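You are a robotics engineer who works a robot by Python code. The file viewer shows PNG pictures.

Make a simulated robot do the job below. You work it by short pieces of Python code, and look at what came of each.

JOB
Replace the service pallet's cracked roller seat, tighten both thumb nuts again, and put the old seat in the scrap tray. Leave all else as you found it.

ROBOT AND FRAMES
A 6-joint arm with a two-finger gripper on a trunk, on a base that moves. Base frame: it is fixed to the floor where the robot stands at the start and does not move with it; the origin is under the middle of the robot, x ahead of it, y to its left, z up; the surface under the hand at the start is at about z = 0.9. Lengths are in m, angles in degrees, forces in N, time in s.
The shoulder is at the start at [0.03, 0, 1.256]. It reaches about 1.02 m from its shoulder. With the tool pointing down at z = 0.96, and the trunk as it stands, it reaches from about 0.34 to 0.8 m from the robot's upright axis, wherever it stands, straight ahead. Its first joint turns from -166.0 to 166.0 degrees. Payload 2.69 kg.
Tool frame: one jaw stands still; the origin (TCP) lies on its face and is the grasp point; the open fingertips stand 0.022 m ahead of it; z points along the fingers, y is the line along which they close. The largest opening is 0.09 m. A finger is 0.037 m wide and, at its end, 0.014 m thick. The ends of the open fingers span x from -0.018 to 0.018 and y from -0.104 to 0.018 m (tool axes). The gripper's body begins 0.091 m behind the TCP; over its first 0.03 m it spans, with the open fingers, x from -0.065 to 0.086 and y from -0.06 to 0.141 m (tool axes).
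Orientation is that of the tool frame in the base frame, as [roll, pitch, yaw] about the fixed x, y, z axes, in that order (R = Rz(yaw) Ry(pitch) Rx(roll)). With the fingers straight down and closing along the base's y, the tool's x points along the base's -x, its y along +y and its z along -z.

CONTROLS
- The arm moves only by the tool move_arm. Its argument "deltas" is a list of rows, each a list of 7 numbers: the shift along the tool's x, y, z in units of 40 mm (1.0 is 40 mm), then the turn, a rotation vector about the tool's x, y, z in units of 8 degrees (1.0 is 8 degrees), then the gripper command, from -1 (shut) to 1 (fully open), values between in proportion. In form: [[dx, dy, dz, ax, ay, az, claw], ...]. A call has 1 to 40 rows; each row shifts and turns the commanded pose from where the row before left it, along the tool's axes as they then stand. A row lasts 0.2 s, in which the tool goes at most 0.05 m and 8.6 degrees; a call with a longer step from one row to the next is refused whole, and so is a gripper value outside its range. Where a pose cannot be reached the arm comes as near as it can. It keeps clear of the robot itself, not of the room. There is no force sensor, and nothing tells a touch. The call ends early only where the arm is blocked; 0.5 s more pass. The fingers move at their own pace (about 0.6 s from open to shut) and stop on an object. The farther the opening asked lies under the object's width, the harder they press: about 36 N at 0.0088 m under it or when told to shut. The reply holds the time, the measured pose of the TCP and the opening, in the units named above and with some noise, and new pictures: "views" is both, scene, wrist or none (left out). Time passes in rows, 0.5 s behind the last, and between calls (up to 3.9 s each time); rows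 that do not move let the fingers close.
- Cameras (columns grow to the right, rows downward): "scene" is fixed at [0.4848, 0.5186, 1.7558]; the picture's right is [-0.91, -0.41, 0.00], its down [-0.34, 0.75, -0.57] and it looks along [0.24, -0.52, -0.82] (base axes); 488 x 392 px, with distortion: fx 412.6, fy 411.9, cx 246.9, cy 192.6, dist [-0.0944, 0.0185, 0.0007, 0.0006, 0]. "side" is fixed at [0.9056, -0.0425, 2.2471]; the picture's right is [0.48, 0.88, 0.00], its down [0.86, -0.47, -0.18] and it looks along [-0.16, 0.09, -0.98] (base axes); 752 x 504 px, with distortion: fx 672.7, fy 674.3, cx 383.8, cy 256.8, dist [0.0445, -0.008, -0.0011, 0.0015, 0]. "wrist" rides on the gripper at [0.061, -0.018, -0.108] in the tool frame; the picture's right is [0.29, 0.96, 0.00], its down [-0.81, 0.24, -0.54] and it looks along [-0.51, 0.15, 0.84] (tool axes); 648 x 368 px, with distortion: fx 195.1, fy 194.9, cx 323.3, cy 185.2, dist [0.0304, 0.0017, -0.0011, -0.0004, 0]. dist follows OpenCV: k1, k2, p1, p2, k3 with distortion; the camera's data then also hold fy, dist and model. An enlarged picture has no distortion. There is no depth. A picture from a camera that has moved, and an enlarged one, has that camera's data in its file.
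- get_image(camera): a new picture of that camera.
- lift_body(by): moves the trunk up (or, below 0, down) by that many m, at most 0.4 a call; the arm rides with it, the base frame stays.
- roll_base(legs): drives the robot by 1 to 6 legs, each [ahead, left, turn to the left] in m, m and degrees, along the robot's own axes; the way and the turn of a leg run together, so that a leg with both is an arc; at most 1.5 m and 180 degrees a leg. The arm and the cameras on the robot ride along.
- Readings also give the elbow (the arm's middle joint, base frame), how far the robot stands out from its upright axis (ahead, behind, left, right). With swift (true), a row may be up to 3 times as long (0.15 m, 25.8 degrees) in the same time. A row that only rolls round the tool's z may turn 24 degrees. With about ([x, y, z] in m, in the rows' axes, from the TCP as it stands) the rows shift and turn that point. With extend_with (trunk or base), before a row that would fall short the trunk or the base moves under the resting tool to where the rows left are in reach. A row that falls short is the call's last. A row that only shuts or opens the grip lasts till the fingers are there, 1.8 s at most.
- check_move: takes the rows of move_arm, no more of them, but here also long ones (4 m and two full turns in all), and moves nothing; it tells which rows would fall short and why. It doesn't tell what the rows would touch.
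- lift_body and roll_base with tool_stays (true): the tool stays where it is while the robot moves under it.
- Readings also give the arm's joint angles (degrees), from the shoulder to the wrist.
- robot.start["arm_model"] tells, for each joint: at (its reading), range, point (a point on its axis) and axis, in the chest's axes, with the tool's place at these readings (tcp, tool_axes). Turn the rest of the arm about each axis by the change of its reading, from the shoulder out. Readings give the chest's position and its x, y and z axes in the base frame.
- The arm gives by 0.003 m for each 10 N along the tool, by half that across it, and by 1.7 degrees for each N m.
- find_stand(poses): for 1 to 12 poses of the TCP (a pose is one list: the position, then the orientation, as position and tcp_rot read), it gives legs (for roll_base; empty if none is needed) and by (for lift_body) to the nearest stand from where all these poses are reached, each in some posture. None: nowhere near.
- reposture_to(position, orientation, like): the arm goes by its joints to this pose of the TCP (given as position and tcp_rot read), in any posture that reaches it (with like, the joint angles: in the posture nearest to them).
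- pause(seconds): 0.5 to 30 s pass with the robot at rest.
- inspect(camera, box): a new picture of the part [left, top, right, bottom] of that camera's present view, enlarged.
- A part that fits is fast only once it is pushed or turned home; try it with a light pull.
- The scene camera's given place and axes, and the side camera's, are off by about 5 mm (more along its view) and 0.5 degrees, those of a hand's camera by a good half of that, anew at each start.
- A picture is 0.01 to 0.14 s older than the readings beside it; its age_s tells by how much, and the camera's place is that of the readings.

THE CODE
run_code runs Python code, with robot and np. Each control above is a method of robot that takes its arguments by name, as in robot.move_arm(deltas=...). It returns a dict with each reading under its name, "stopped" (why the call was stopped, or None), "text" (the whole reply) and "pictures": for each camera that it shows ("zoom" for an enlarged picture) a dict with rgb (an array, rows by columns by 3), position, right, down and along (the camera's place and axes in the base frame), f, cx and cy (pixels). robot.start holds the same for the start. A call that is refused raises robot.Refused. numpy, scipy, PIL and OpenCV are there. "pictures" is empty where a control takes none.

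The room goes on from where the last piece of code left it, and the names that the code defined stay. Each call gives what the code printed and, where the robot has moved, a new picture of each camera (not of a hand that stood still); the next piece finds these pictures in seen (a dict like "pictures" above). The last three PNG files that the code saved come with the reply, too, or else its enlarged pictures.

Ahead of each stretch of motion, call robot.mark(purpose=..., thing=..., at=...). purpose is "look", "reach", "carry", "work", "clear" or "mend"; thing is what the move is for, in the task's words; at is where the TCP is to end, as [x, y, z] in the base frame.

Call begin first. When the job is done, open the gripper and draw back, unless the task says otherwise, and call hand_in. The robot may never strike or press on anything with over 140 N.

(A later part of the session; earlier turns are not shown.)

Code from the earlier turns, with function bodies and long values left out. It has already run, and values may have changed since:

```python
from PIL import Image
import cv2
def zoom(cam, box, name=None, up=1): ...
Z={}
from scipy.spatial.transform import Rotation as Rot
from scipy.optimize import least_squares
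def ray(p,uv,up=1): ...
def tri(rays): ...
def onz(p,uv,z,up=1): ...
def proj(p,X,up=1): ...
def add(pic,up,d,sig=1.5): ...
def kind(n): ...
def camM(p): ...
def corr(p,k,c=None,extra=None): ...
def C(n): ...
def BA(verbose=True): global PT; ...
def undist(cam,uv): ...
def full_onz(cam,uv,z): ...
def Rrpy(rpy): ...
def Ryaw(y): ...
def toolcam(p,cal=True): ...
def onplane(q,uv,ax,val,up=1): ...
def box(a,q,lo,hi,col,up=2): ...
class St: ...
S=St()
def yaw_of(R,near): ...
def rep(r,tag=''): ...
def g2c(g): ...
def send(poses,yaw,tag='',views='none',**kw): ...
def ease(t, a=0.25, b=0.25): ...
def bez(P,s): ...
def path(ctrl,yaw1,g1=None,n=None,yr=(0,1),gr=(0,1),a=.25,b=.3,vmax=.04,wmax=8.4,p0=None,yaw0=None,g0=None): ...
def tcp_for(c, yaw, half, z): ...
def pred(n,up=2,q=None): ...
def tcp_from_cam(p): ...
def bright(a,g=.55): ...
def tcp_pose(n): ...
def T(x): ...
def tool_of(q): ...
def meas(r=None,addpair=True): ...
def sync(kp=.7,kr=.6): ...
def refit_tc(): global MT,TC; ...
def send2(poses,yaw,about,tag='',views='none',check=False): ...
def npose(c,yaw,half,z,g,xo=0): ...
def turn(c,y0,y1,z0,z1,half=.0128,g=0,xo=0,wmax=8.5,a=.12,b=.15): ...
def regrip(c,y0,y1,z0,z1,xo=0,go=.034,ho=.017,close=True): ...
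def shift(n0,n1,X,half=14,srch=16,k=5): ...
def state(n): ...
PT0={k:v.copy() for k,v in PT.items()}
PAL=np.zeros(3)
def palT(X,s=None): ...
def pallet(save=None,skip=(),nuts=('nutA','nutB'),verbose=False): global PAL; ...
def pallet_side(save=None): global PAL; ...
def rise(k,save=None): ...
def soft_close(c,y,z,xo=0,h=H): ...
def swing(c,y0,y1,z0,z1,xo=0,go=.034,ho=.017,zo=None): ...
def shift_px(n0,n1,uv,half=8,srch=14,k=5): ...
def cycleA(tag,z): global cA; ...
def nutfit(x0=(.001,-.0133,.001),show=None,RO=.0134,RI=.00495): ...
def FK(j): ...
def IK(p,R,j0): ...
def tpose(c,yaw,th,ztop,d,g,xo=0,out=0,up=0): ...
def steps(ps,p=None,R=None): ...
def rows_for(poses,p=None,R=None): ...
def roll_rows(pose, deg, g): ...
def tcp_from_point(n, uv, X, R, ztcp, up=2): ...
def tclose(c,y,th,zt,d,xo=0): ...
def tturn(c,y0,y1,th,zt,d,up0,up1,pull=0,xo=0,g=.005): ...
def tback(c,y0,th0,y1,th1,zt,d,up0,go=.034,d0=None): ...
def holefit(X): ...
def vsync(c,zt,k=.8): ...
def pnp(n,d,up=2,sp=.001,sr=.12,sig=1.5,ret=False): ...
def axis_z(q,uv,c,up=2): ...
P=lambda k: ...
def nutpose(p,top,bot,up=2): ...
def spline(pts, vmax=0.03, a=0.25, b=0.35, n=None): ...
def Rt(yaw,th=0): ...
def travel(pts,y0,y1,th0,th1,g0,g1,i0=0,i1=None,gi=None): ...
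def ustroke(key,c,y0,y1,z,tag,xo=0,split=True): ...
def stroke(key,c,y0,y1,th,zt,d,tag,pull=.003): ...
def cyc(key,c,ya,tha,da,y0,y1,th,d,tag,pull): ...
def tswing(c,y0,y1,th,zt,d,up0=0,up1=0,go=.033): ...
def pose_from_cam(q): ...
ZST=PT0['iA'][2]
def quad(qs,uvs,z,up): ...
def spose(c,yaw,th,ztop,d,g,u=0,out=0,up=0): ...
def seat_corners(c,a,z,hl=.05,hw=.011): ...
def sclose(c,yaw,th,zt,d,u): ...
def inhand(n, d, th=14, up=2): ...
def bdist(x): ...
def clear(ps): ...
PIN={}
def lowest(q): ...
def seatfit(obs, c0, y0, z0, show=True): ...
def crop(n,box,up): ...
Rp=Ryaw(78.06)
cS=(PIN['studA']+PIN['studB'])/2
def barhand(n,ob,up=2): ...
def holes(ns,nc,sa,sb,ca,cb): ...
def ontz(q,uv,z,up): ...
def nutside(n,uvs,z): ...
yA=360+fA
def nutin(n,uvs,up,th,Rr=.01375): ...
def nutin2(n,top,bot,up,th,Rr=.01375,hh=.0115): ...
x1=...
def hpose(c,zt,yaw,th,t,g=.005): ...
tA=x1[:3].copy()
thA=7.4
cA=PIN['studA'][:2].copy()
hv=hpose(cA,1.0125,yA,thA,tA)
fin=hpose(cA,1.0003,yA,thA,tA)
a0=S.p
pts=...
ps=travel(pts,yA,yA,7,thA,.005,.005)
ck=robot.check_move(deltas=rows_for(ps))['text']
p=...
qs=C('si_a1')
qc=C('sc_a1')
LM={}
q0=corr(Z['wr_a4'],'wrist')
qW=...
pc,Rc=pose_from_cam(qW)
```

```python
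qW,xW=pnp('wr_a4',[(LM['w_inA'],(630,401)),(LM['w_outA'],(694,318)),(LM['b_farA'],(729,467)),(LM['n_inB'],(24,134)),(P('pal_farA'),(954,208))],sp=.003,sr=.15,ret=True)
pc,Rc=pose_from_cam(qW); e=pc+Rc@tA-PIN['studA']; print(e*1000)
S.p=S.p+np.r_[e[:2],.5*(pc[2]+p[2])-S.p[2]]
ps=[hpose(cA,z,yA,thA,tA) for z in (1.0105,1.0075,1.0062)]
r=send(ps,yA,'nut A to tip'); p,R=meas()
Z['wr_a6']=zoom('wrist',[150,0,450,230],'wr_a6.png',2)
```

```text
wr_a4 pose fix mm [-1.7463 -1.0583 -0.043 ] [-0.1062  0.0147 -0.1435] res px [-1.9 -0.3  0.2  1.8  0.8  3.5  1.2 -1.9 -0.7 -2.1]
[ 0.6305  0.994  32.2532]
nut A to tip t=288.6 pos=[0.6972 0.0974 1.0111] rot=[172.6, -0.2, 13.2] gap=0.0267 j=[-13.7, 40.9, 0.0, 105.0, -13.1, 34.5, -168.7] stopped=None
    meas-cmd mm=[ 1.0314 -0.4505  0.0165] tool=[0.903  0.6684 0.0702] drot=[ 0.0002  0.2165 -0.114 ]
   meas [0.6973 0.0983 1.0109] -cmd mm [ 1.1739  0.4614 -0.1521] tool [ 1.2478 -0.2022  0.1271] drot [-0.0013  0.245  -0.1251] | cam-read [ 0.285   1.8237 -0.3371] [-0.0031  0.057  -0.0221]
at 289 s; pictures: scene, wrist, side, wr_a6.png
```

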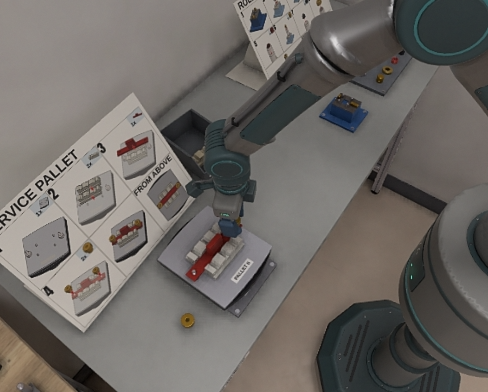

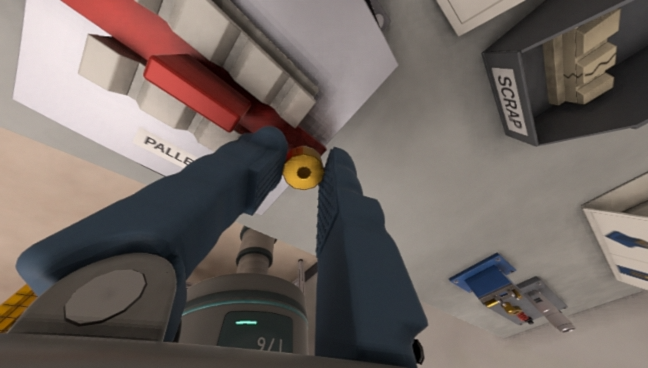

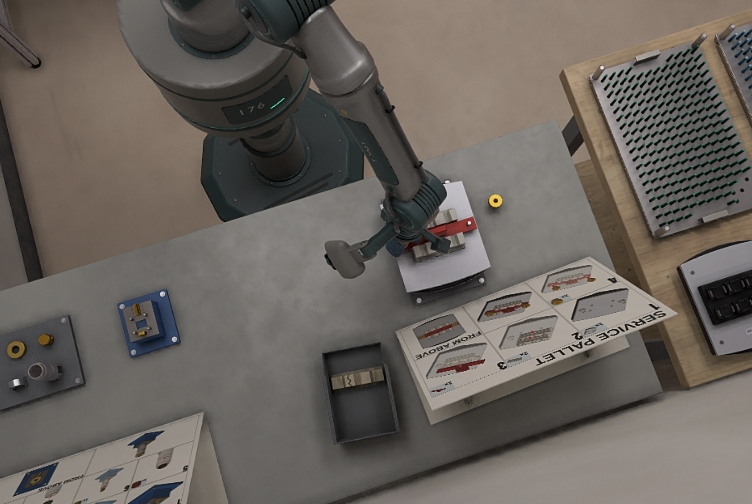

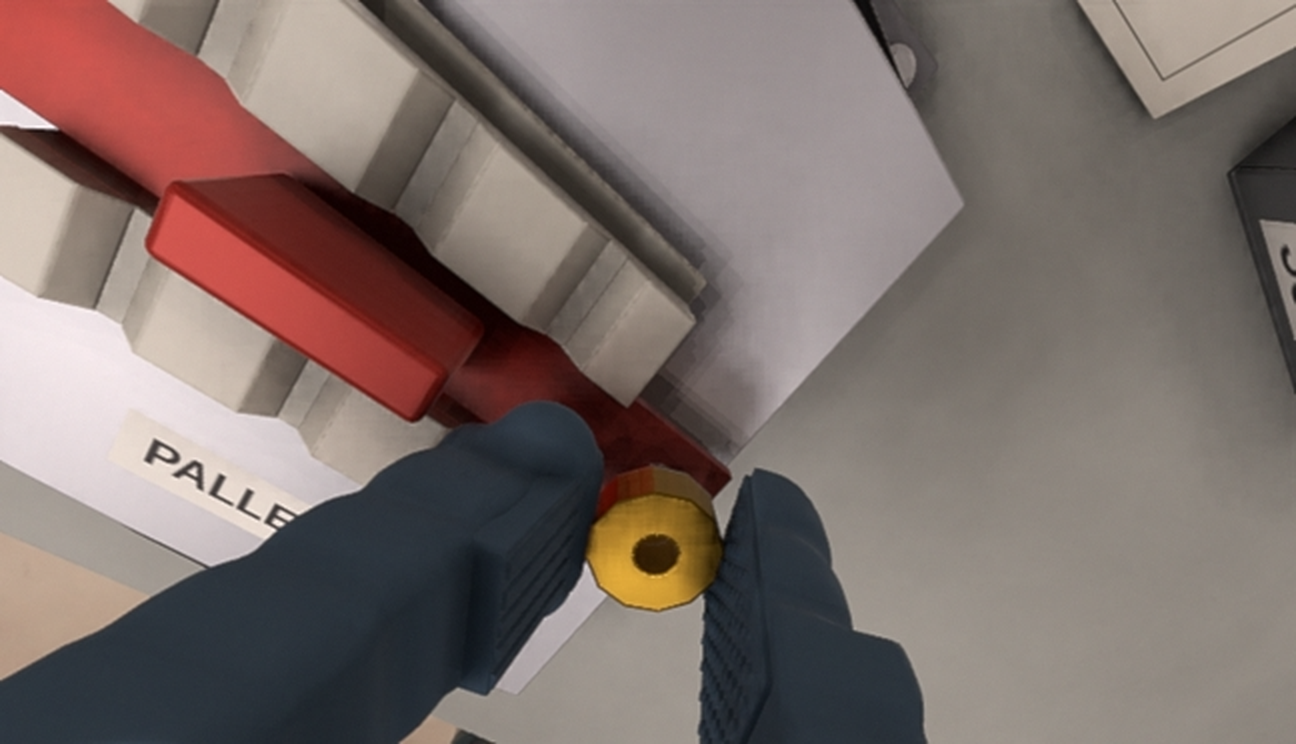

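```python
qW,xW=pnp('wr_a6',[(LM['w_inA'],(627,407)),(LM['w_outA'],(695,320)),(LM['b_farA'],(733,476)),(P('pal_farA'),(964,204))],sp=.003,sr=.15,ret=True)
pc,Rc=pose_from_cam(qW); e=pc+Rc@tA-PIN['studA']; print(e*1000)
if np.linalg.norm(e[:2])<.0012:
    S.p=S.p+np.r_[e[:2],0]
    ps=[hpose(cA,z,yA,thA,tA) for z in (1.0055,1.0035,1.001,.9993,.9988)]
    r=send(ps,yA,'nut A on'); p,R=meas(); print('nut top',(p+R@tA))
    Z['wr_a7']=zoom('wrist',[150,0,450,230],'wr_a7.png',2)
```

```text
wr_a6 pose fix mm [-1.3574 -1.1472  1.0612] [-0.0153  0.0065 -0.0425] res px [-0.1 -1.8  0.7  1.2 -0.8  1.1  0.1 -0.2]
[-0.0945  0.2361 26.3438]
nut A on t=289.8 pos=[0.697  0.0976 1.0071] rot=[172.7, -0.3, 13.1] gap=0.0267 j=[-13.6, 41.4, 0.0, 104.7, -13.0, 34.3, -168.7] stopped=None
    meas-cmd mm=[ 0.8314 -0.2505  3.4165] tool=[ 0.7533  0.8683 -3.3324] drot=[ 0.1001  0.3028 -0.0022]
   meas [0.6975 0.0983 1.0078] -cmd mm [1.29   0.4771 4.0868] tool [ 1.3644  0.3545 -4.075 ] drot [ 0.1105  0.2717 -0.1097] | cam-read [0.917  1.4551 1.3405] [ 0.0213 -0.0624 -0.2148]
nut top [0.6953 0.1109 1.0029]
at 290 s; pictures: scene, wrist, side, wr_a7.png
```

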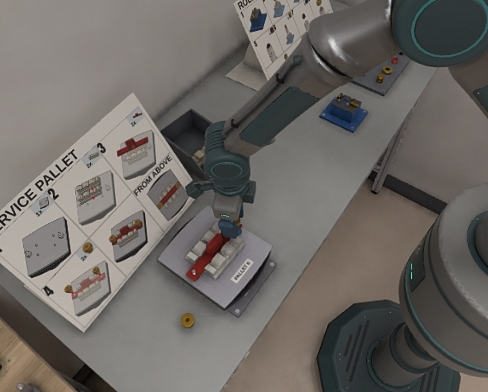

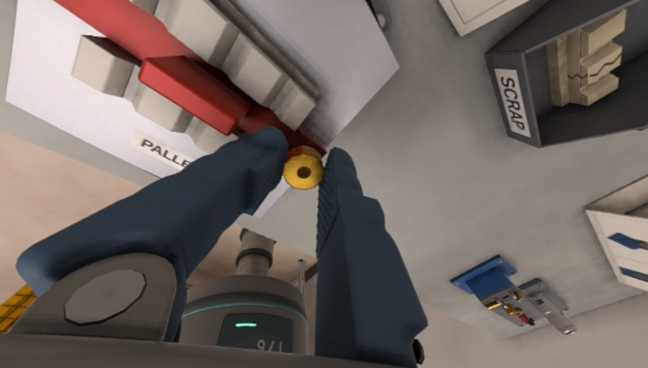

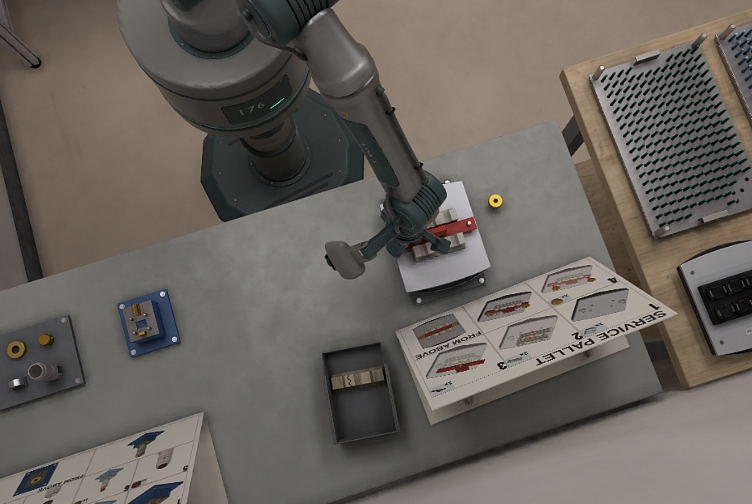

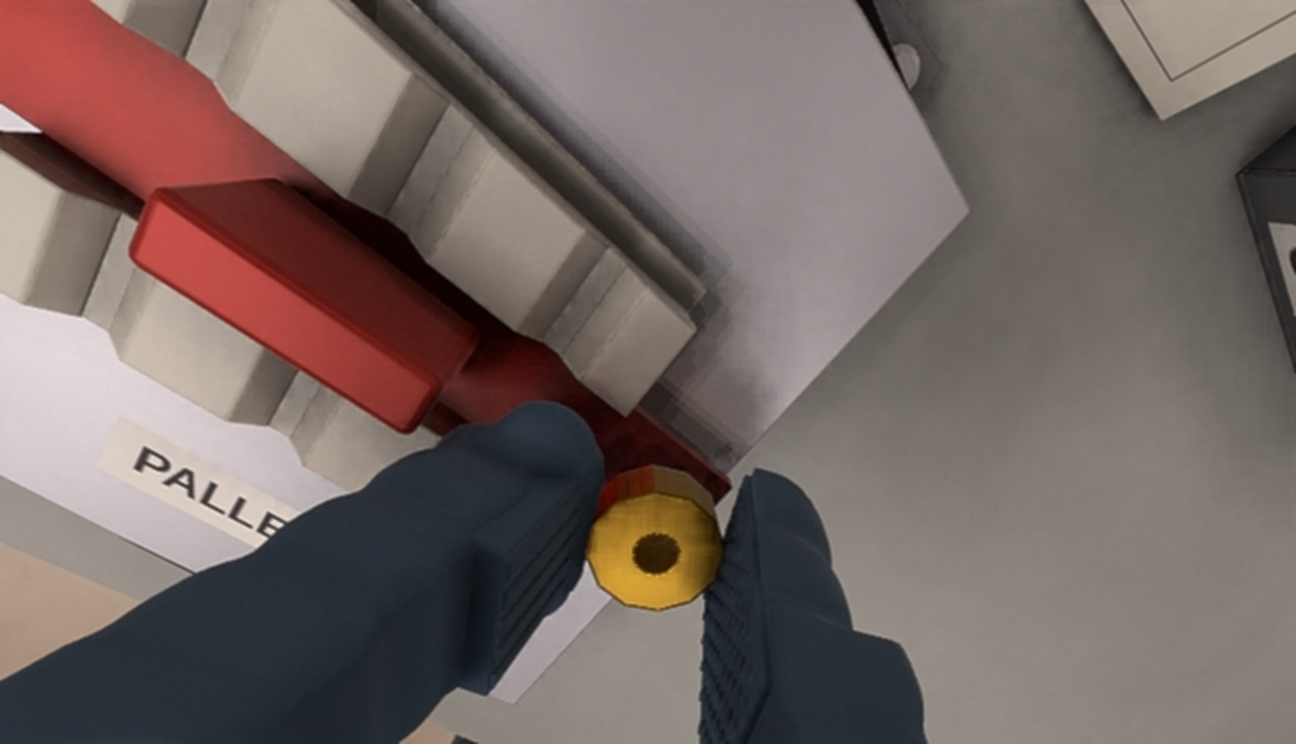

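```python
qW,xW=pnp('wr_a7',[(LM['w_inA'],(626,416)),(LM['w_outA'],(697,328)),(LM['b_farA'],(733,483)),(P('pal_farA'),(969,210))],sp=.003,sr=.15,ret=True)
pc,Rc=pose_from_cam(qW); e=pc+Rc@tA-PIN['studA']; print(e*1000, pc+Rc@tA)
Z['wr_a8']=zoom('wrist',[265,135,345,200],'wr_a8.png',2)
Z['sc_a8']=zoom('scene',[215,205,255,240],'sc_a8.png',2)
print(PT0['nutA'],PT0['nutB'],PT0['barA_near'],PT0['barB_far'])
```

```text
wr_a7 pose fix mm [-0.8858 -0.72    0.6111] [-0.0235  0.0231 -0.0197] res px [ 0.6 -2.5 -0.5  1.   0.1  2.2 -0.2 -0.3]
[ 0.7681  0.4634 23.6191] [0.6947 0.1108 1.0042]
[0.6959 0.1099 0.9953] [0.7222 0.2437 0.9953] [0.6813 0.0989 0.9707] [0.7368 0.2547 0.9707]
at 290 s; pictures: wr_a8.png, sc_a8.png
```

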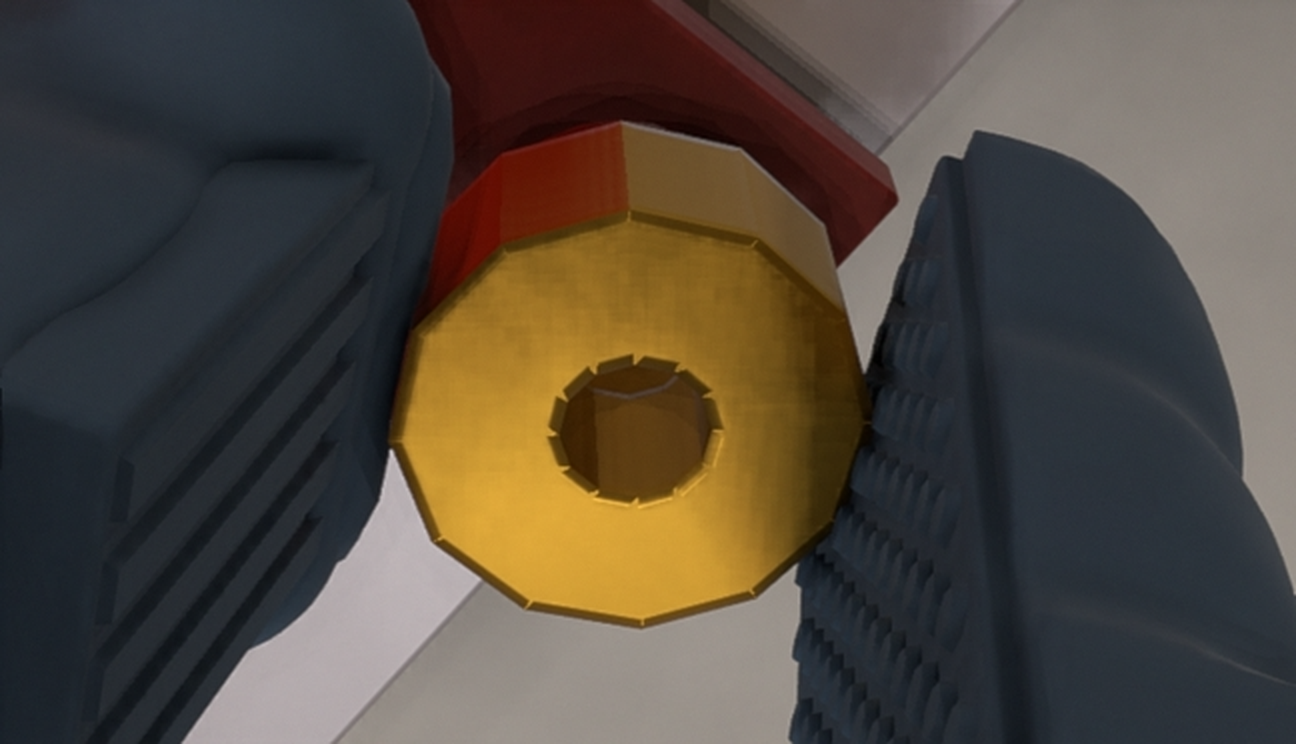

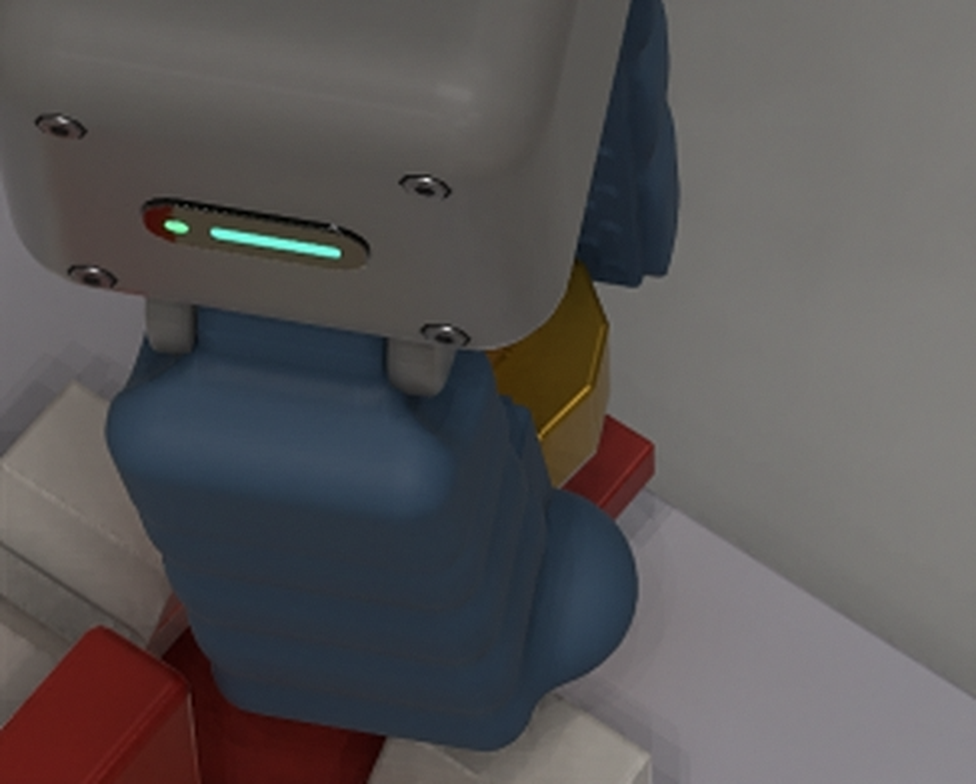

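```python
Z['si_a8']=zoom('side',[388,230,424,258],'si_a8.png',2)
def nutpts(c,yaw,dz=0,Rr=.01375):
    a=np.radians(yaw+15+30*np.arange(12)); return np.c_[c[0]+Rr*np.cos(a),c[1]+Rr*np.sin(a),np.full(12,c[2]-dz)]
cn=pc+Rc@tA
def draw(n,up,sets,name):
    im=np.array(Image.fromarray(Z[n]['rgb']).resize((Z[n]['rgb'].shape[1]*up,Z[n]['rgb'].shape[0]*up),Image.LANCZOS)); im=bright(im,.7)
    q=corr(Z[n],kind(n)) if kind(n)=='wrist' else C(n)
    for X,col in sets:
        for uv in proj(q,X,up): cv2.circle(im,(int(round(uv[0])),int(round(uv[1]))),3,col,-1)
    Image.fromarray(im).save(name)
c0=np.r_[PIN['studA'][:2],1.0035]
for n in('sc_a8','si_a8'):
    draw(n,2,[(nutpts(c0,13.1),(0,255,0)),(nutpts(c0,13.1,.0115),(0,255,255)),(np.array([LM[k] for k in LM]),(255,0,255))],n+'_d.png')
    print(n,np.round(proj(C(n),nutpts(c0,13.1),2)))
```

```text
sc_a8 [[315. 329.]
 [338. 389.]
 [393. 431.]
 [467. 443.]
 [538. 422.]
 [587. 373.]
 [602. 311.]
 [579. 251.]
 [524. 210.]
 [451. 198.]
 [381. 219.]
 [331. 266.]]
si_a8 [[829. 515.]
 [865. 404.]
 [839. 290.]
 [759. 204.]
 [646. 168.]
 [530. 192.]
 [442. 270.]
 [406. 381.]
 [431. 495.]
 [511. 582.]
 [625. 618.]
 [741. 593.]]
at 290 s; pictures: si_a8.png, sc_a8_d.png, si_a8_d.png
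```

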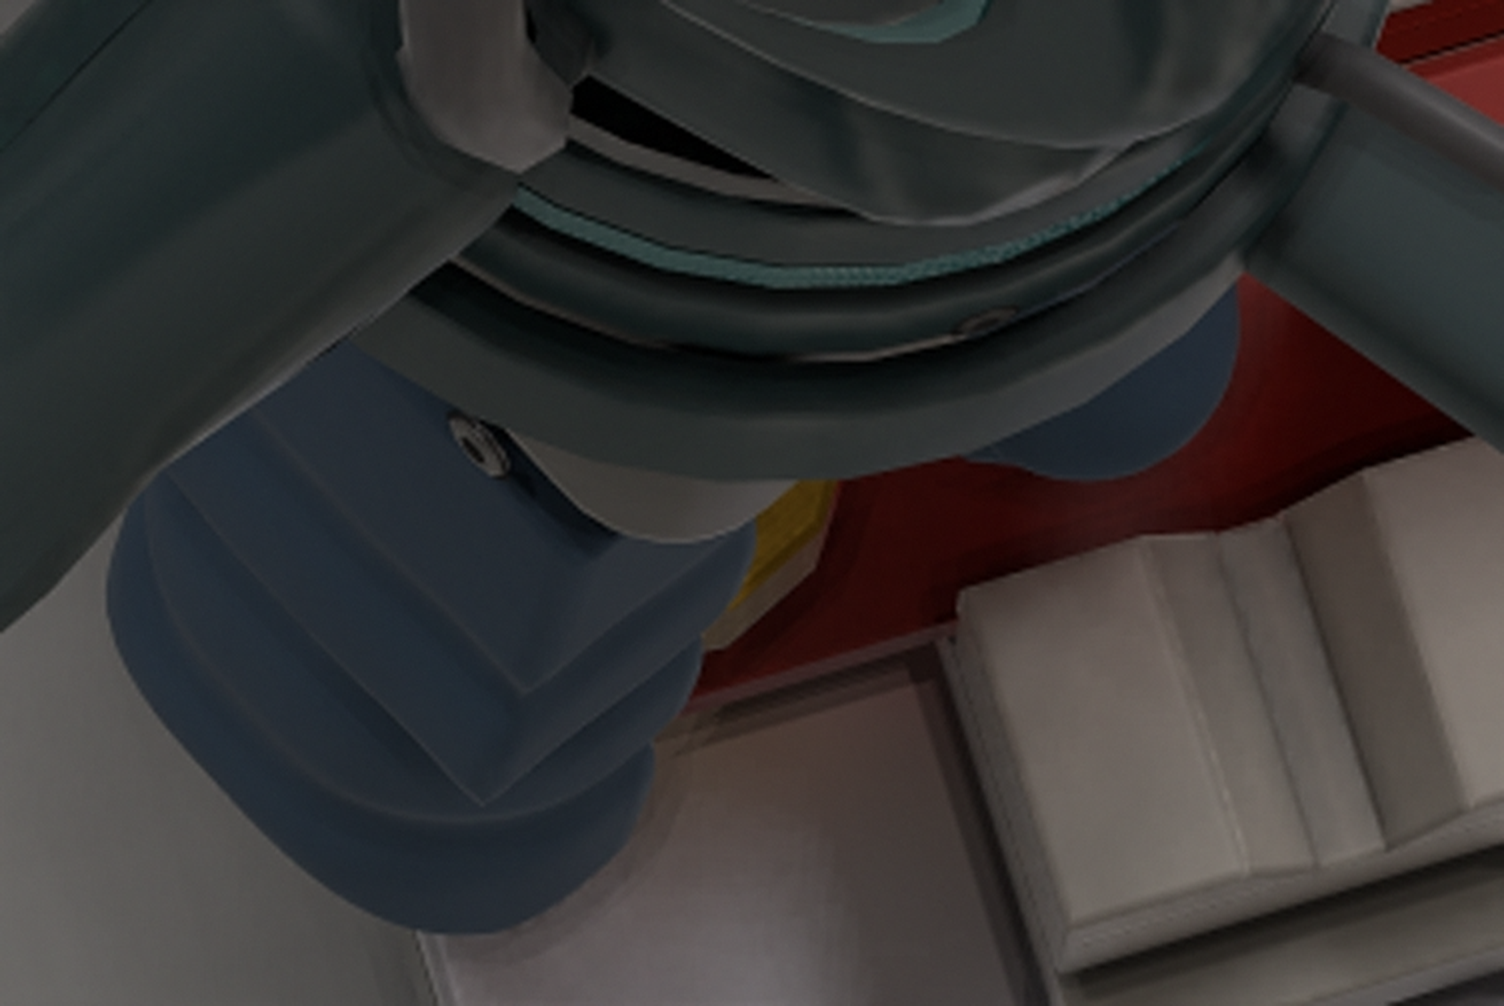

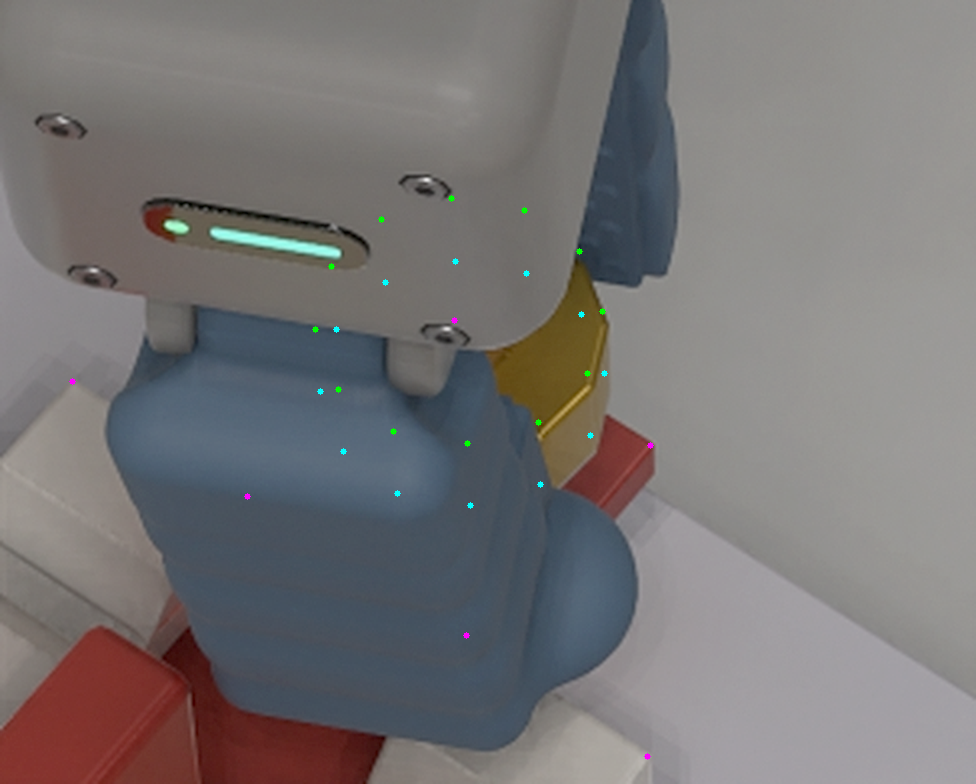

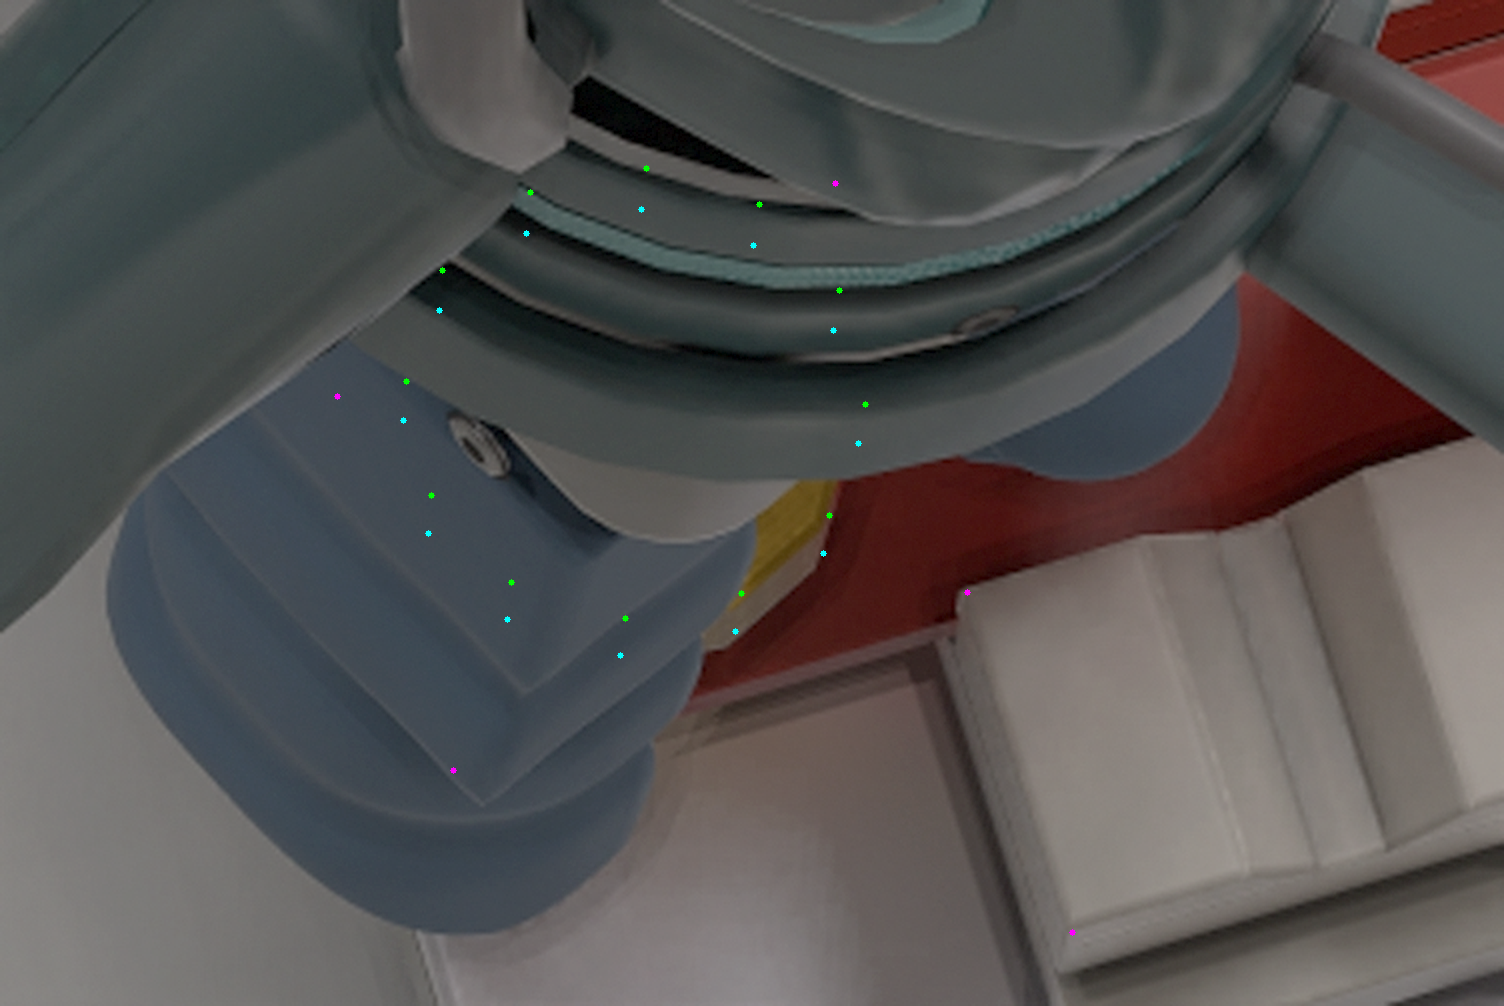

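```python
def hturn(c,y0,y1,th,t,z0,z1,zs=None,g=.005):
    n=min(40,int(np.ceil(abs(y1-y0)/8.45))+2); w=np.ones(n); w[0]=w[-1]=.5; s=np.cumsum(w)/w.sum()
    return [hpose(c,z0+(z1-z0)*x+(0 if zs is None else (zs-z0)*max(0,1-(i+1)/4)),y0+(y1-y0)*x,th,t,g) for i,x in enumerate(s)]
p0=p.copy()
y1=yA-329
ps=hturn(cA,yA,y1,thA,tA,1.0007,.9996,zs=.9988)
print(max(s[1] for s in steps(ps)),clear(ps)); ck=robot.check_move(deltas=rows_for(ps))['text']; print(ck)
if 'every row' in ck:
    robot.mark(purpose='work',thing='thumb nut',at=ps[-1][0].tolist())
    r=send(ps,y1,'A turn 1'); p,R=meas(); pallet_side(); print('hand sank mm',(p0[2]-p[2])*1000,'nut',p+R@tA)
    Z['wr_a9']=zoom('wrist',[265,135,345,200],'wr_a9.png',1.5)
    Z['sc_a9']=zoom('scene',[215,205,255,240],'sc_a9.png',2)
```

```text
8.4 0.07720241848578627
every row is in reach
A turn 1 t=298.2 pos=[0.703  0.1029 1.0071] rot=[172.8, 0.2, 44.4] gap=0.0267 j=[-13.4, 40.8, 0.0, 106.4, -12.6, 29.7, 159.9] stopped=None
    meas-cmd mm=[0.6916 2.1323 2.6165] tool=[ 1.9798 -0.7056 -2.7301] drot=[ 0.1994 -0.1551 -0.3636]
   meas [0.7028 0.1024 1.0067] -cmd mm [0.5391 1.6386 2.2457] tool [ 1.5269 -0.5067 -2.3304] drot [ 0.1943 -0.1177 -0.3415] | cam-read [-0.305  -0.9874 -0.7415] [-0.0105  0.0747  0.0441]
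Traceback (most recent call last):
  File "code108", line 10, in <module>
    r=send(ps,y1,'A turn 1'); p,R=meas(); pallet_side(); print('hand sank mm',(p0[2]-p[2])*1000,'nut',p+R@tA)
                                          ~~~~~~~~~~~^^
  File "code29", line 6, in pallet_side
    s,v=shift('si_0','si_now',X,9,14)
        ~~~~~^^^^^^^^^^^^^^^^^^^^^^^^
  File "code25", line 16, in shift
    a=crop(n0,X,half,k).astype(np.float32); b=crop(n1,X,half+srch,k).astype(np.float32)
      ~~~~^^^^^^^^^^^^^
TypeError: crop() takes 3 positional arguments but 4 were given
at 298 s; pictures: scene, wrist, side, 499_zoom.png, 500_zoom.png
```

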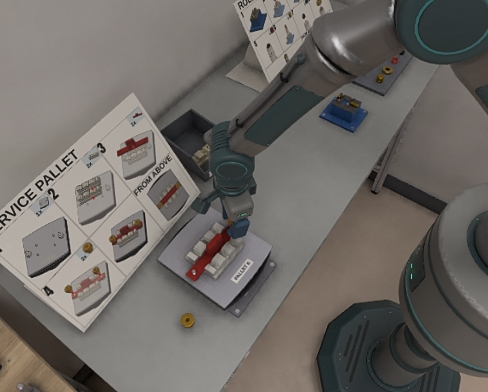

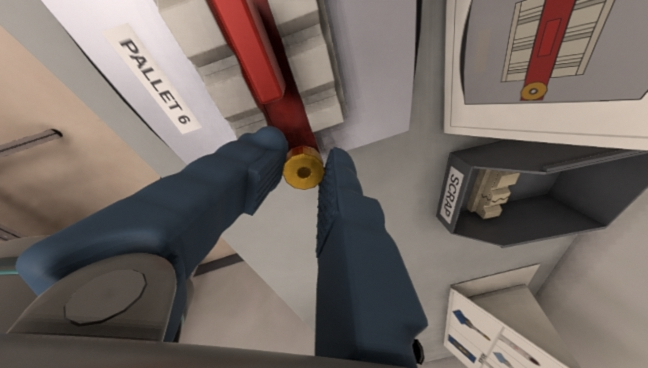

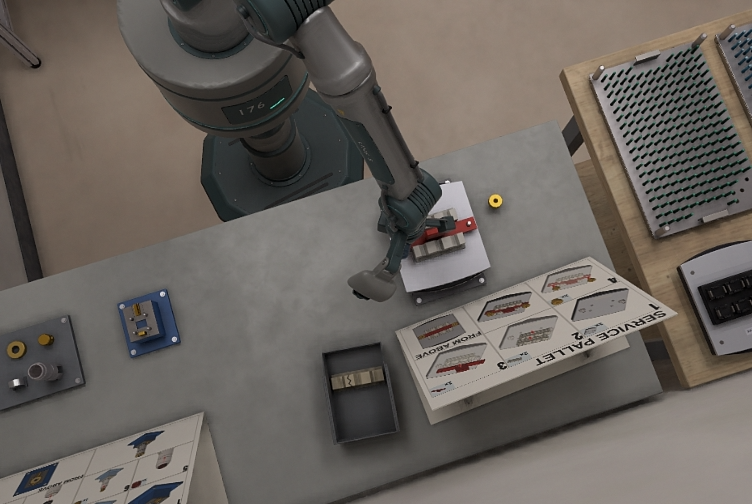

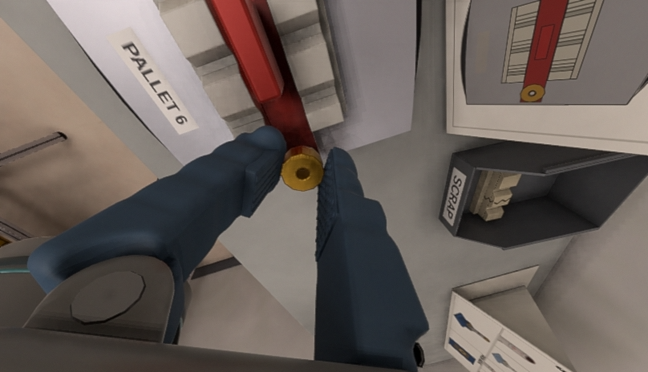

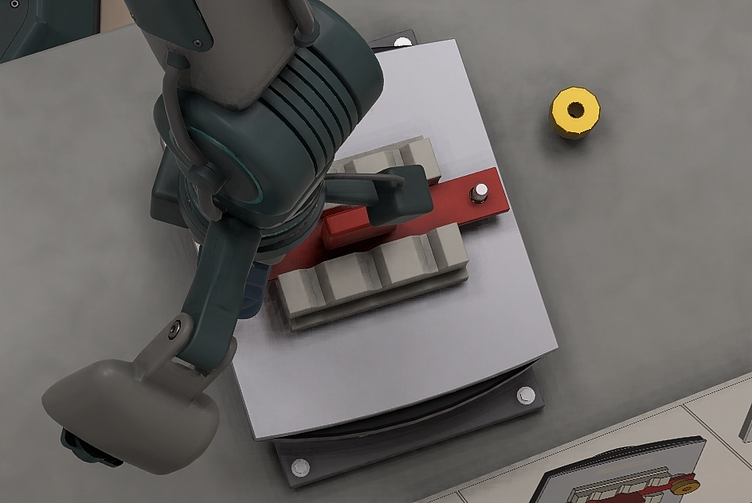

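```python
def crop(n,X,half=50,k=7):
    c=proj(C(n),X)[0]; M=np.array([[1/k,0,c[0]-half],[0,1/k,c[1]-half]])
    return cv2.warpAffine(Z[n]['rgb'],M,(2*half*k,2*half*k),flags=cv2.INTER_CUBIC|cv2.WARP_INVERSE_MAP)
print('before',PAL); pallet_side(); print('hand sank mm',(p0[2]-p[2])*1000,'nut',p+R@tA)
Z['wr_a9']=zoom('wrist',[265,135,345,200],'wr_a9.png',2)
Z['wr_a10']=zoom('wrist',[150,0,450,230],'wr_a10.png',2)
Z['sc_a9']=zoom('scene',[215,205,255,240])
draw('sc_a9',2,[(nutpts(c0,14.1),(0,255,0)),(nutpts(c0,14.1,.0115),(0,255,255)),(np.array([LM[k] for k in LM]),(255,0,255))],'sc_a9_d.png')
import types
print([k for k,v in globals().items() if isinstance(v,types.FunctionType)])
```

```text
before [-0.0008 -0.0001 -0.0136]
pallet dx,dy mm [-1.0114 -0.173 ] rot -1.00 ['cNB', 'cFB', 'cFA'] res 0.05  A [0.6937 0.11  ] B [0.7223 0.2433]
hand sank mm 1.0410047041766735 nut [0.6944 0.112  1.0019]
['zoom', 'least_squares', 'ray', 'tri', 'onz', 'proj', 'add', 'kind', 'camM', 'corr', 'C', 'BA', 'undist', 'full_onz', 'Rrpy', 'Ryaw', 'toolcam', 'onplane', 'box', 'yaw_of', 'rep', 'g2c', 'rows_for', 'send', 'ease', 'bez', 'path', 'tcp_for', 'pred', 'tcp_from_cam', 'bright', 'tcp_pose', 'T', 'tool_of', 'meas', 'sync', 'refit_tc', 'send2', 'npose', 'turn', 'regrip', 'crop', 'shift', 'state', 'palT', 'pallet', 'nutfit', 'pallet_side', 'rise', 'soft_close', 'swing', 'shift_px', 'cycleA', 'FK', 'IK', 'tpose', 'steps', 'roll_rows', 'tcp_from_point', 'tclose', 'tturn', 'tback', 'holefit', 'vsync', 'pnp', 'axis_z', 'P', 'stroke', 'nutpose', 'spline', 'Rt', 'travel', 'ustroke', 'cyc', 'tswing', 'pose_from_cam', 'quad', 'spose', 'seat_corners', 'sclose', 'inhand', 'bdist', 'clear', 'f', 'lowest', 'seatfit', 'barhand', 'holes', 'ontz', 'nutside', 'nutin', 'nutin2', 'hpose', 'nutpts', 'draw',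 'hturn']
at 298 s; pictures: wr_a9.png, wr_a10.png, sc_a9_d.png
```

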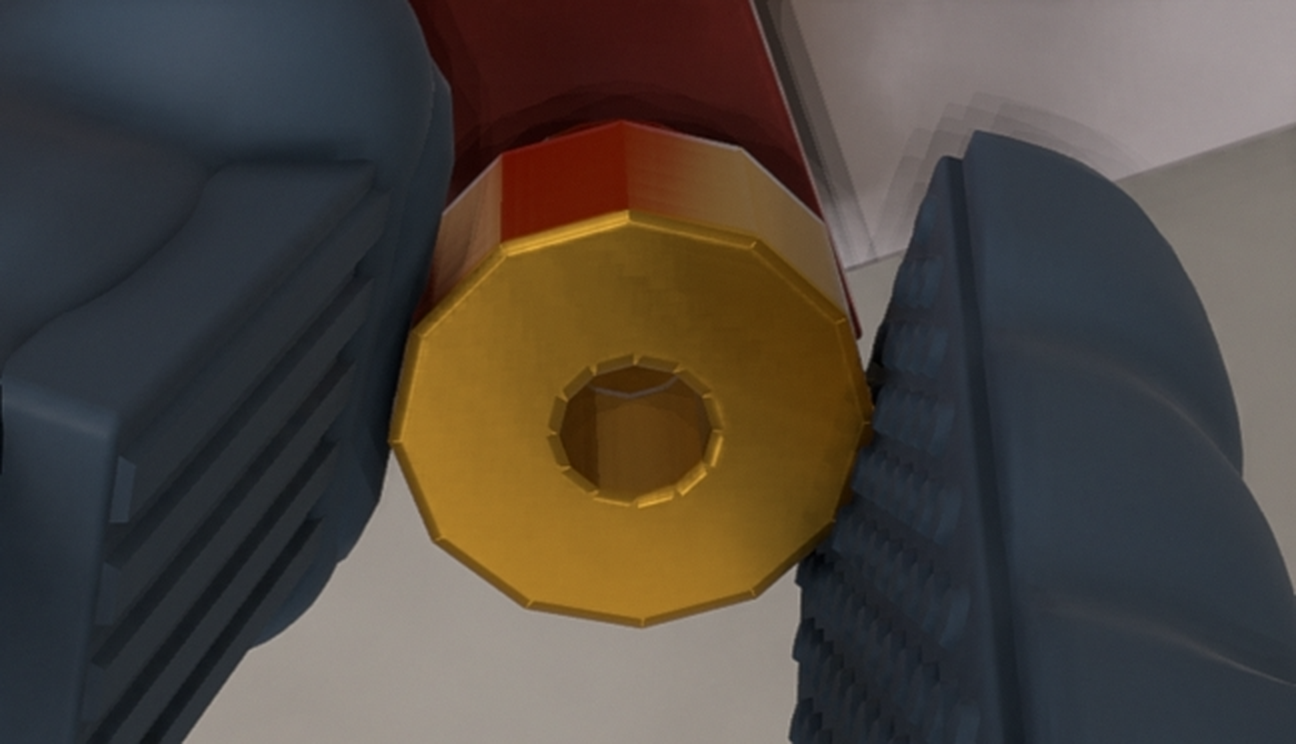

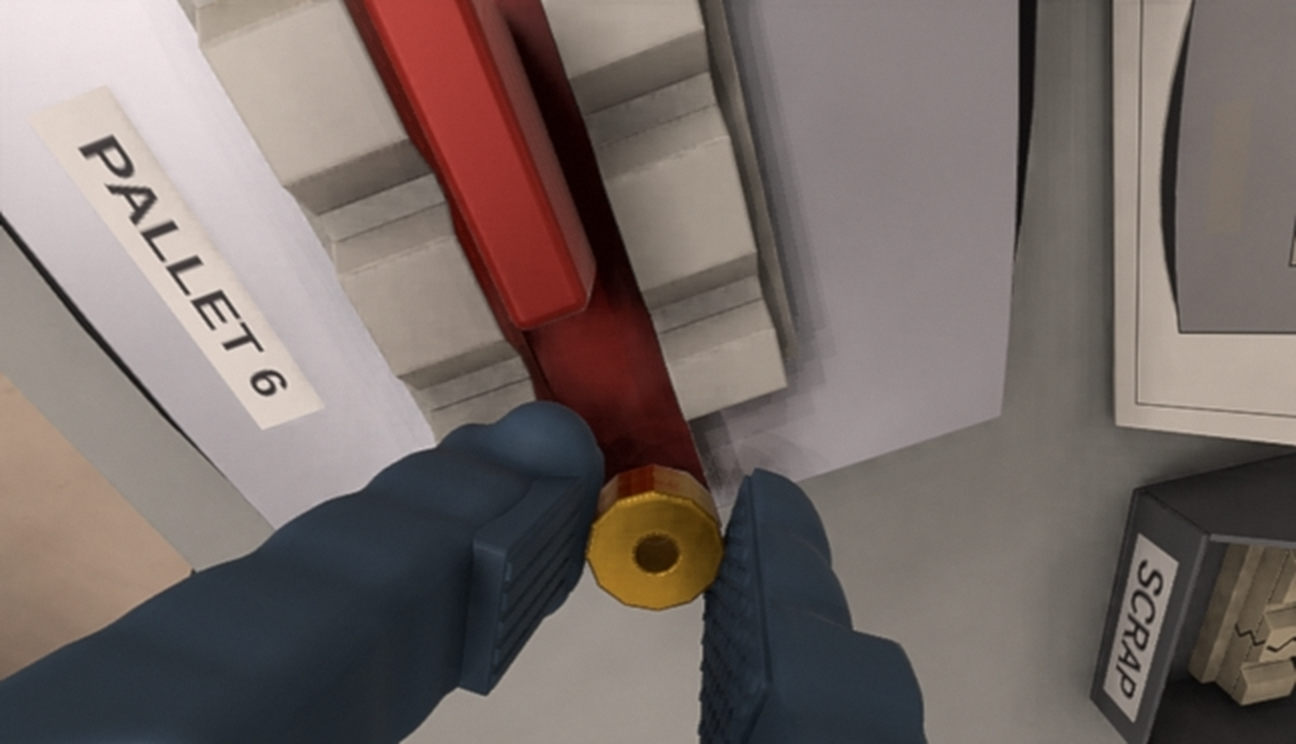

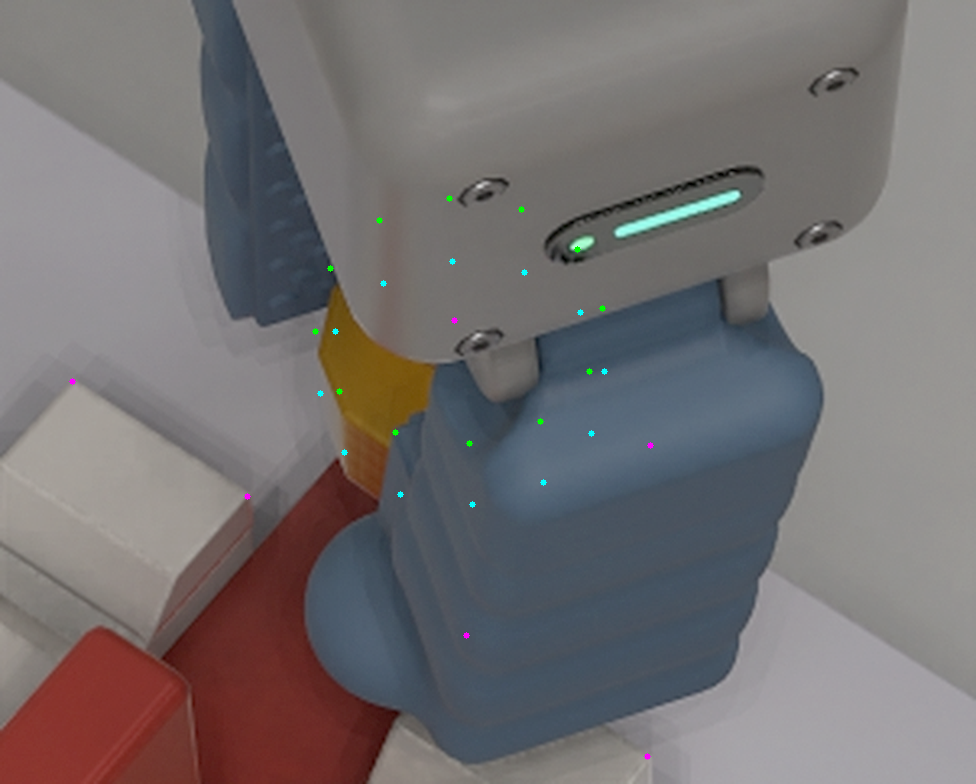

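```python
def back(key,c,ya,tha,da,y0,th,zt,d,tag):
    ps=tback(c,ya,tha,y0,th,zt,d,.0005,d0=da)
    ps[-3:]=[(P_+[0,0,.001],Q,g) for P_,Q,g in ps[-3:]]
    st=steps(ps); ck=robot.check_move(deltas=rows_for(ps))['text']
    if 'every row' not in ck or clear(ps)<.02: print(ck,clear(ps)); return None
    robot.mark(purpose='work',thing='thumb nut' if key=='A' else 'second thumb nut',at=ps[-1][0].tolist())
    r=send(ps,y0,tag+' back'); vsync(c,zt); return r
cA=palT(PT0['nutA'])[:2]; zt=.9999
r=back('A',cA,S.yaw,7.4,.0025,S.yaw+330,9,zt,.0033,'A2')
Z['wr_a11']=zoom('wrist',[265,135,345,200],'wr_a11.png',2)
Z['sc_a11']=zoom('scene',[215,205,255,240])
draw('sc_a11',2,[(nutpts(np.r_[cA,zt],S.yaw),(0,255,0)),(nutpts(np.r_[cA,zt],S.yaw,.0115),(0,255,255))],'sc_a11_d.png')
draw('sc_p',3,[(nutpts(PT0['nutA'],11.5),(0,255,0)),(nutpts(PT0['nutA'],11.5,.0115),(0,255,255)),(nutpts(PT0['nutB'],11.5),(0,255,0)),(nutpts(PT0['nutB'],11.5,.0115),(0,255,255))],'sc_p_d.png')
```

```text
A2 back t=303.2 pos=[0.6985 0.0981 1.0074] rot=[170.6, 0.1, 14.2] gap=0.0341 j=[-14.4, 41.6, 0.0, 104.6, -16.4, 34.8, -166.2] stopped=None
    meas-cmd mm=[ 1.1844  2.4196 -0.1332] tool=[ 1.7367 -2.0549 -0.1906] drot=[-0.4001 -0.0762 -0.1551]
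   meas [0.6982 0.0978 1.0066] -cmd mm [ 0.9301  2.1345 -0.93  ] tool [ 1.4208 -1.9674  0.63  ] drot [-0.3407 -0.0548 -0.1971] | cam-read [-0.5086 -0.5701 -1.5937] [ 0.1188  0.0433 -0.0838]
   by nut picture: -cmd mm [ 0.2086  0.7521 -0.651 ] score 0.99
at 303 s; pictures: scene, wrist, side, wr_a11.png, sc_a11_d.png, sc_p_d.png
```

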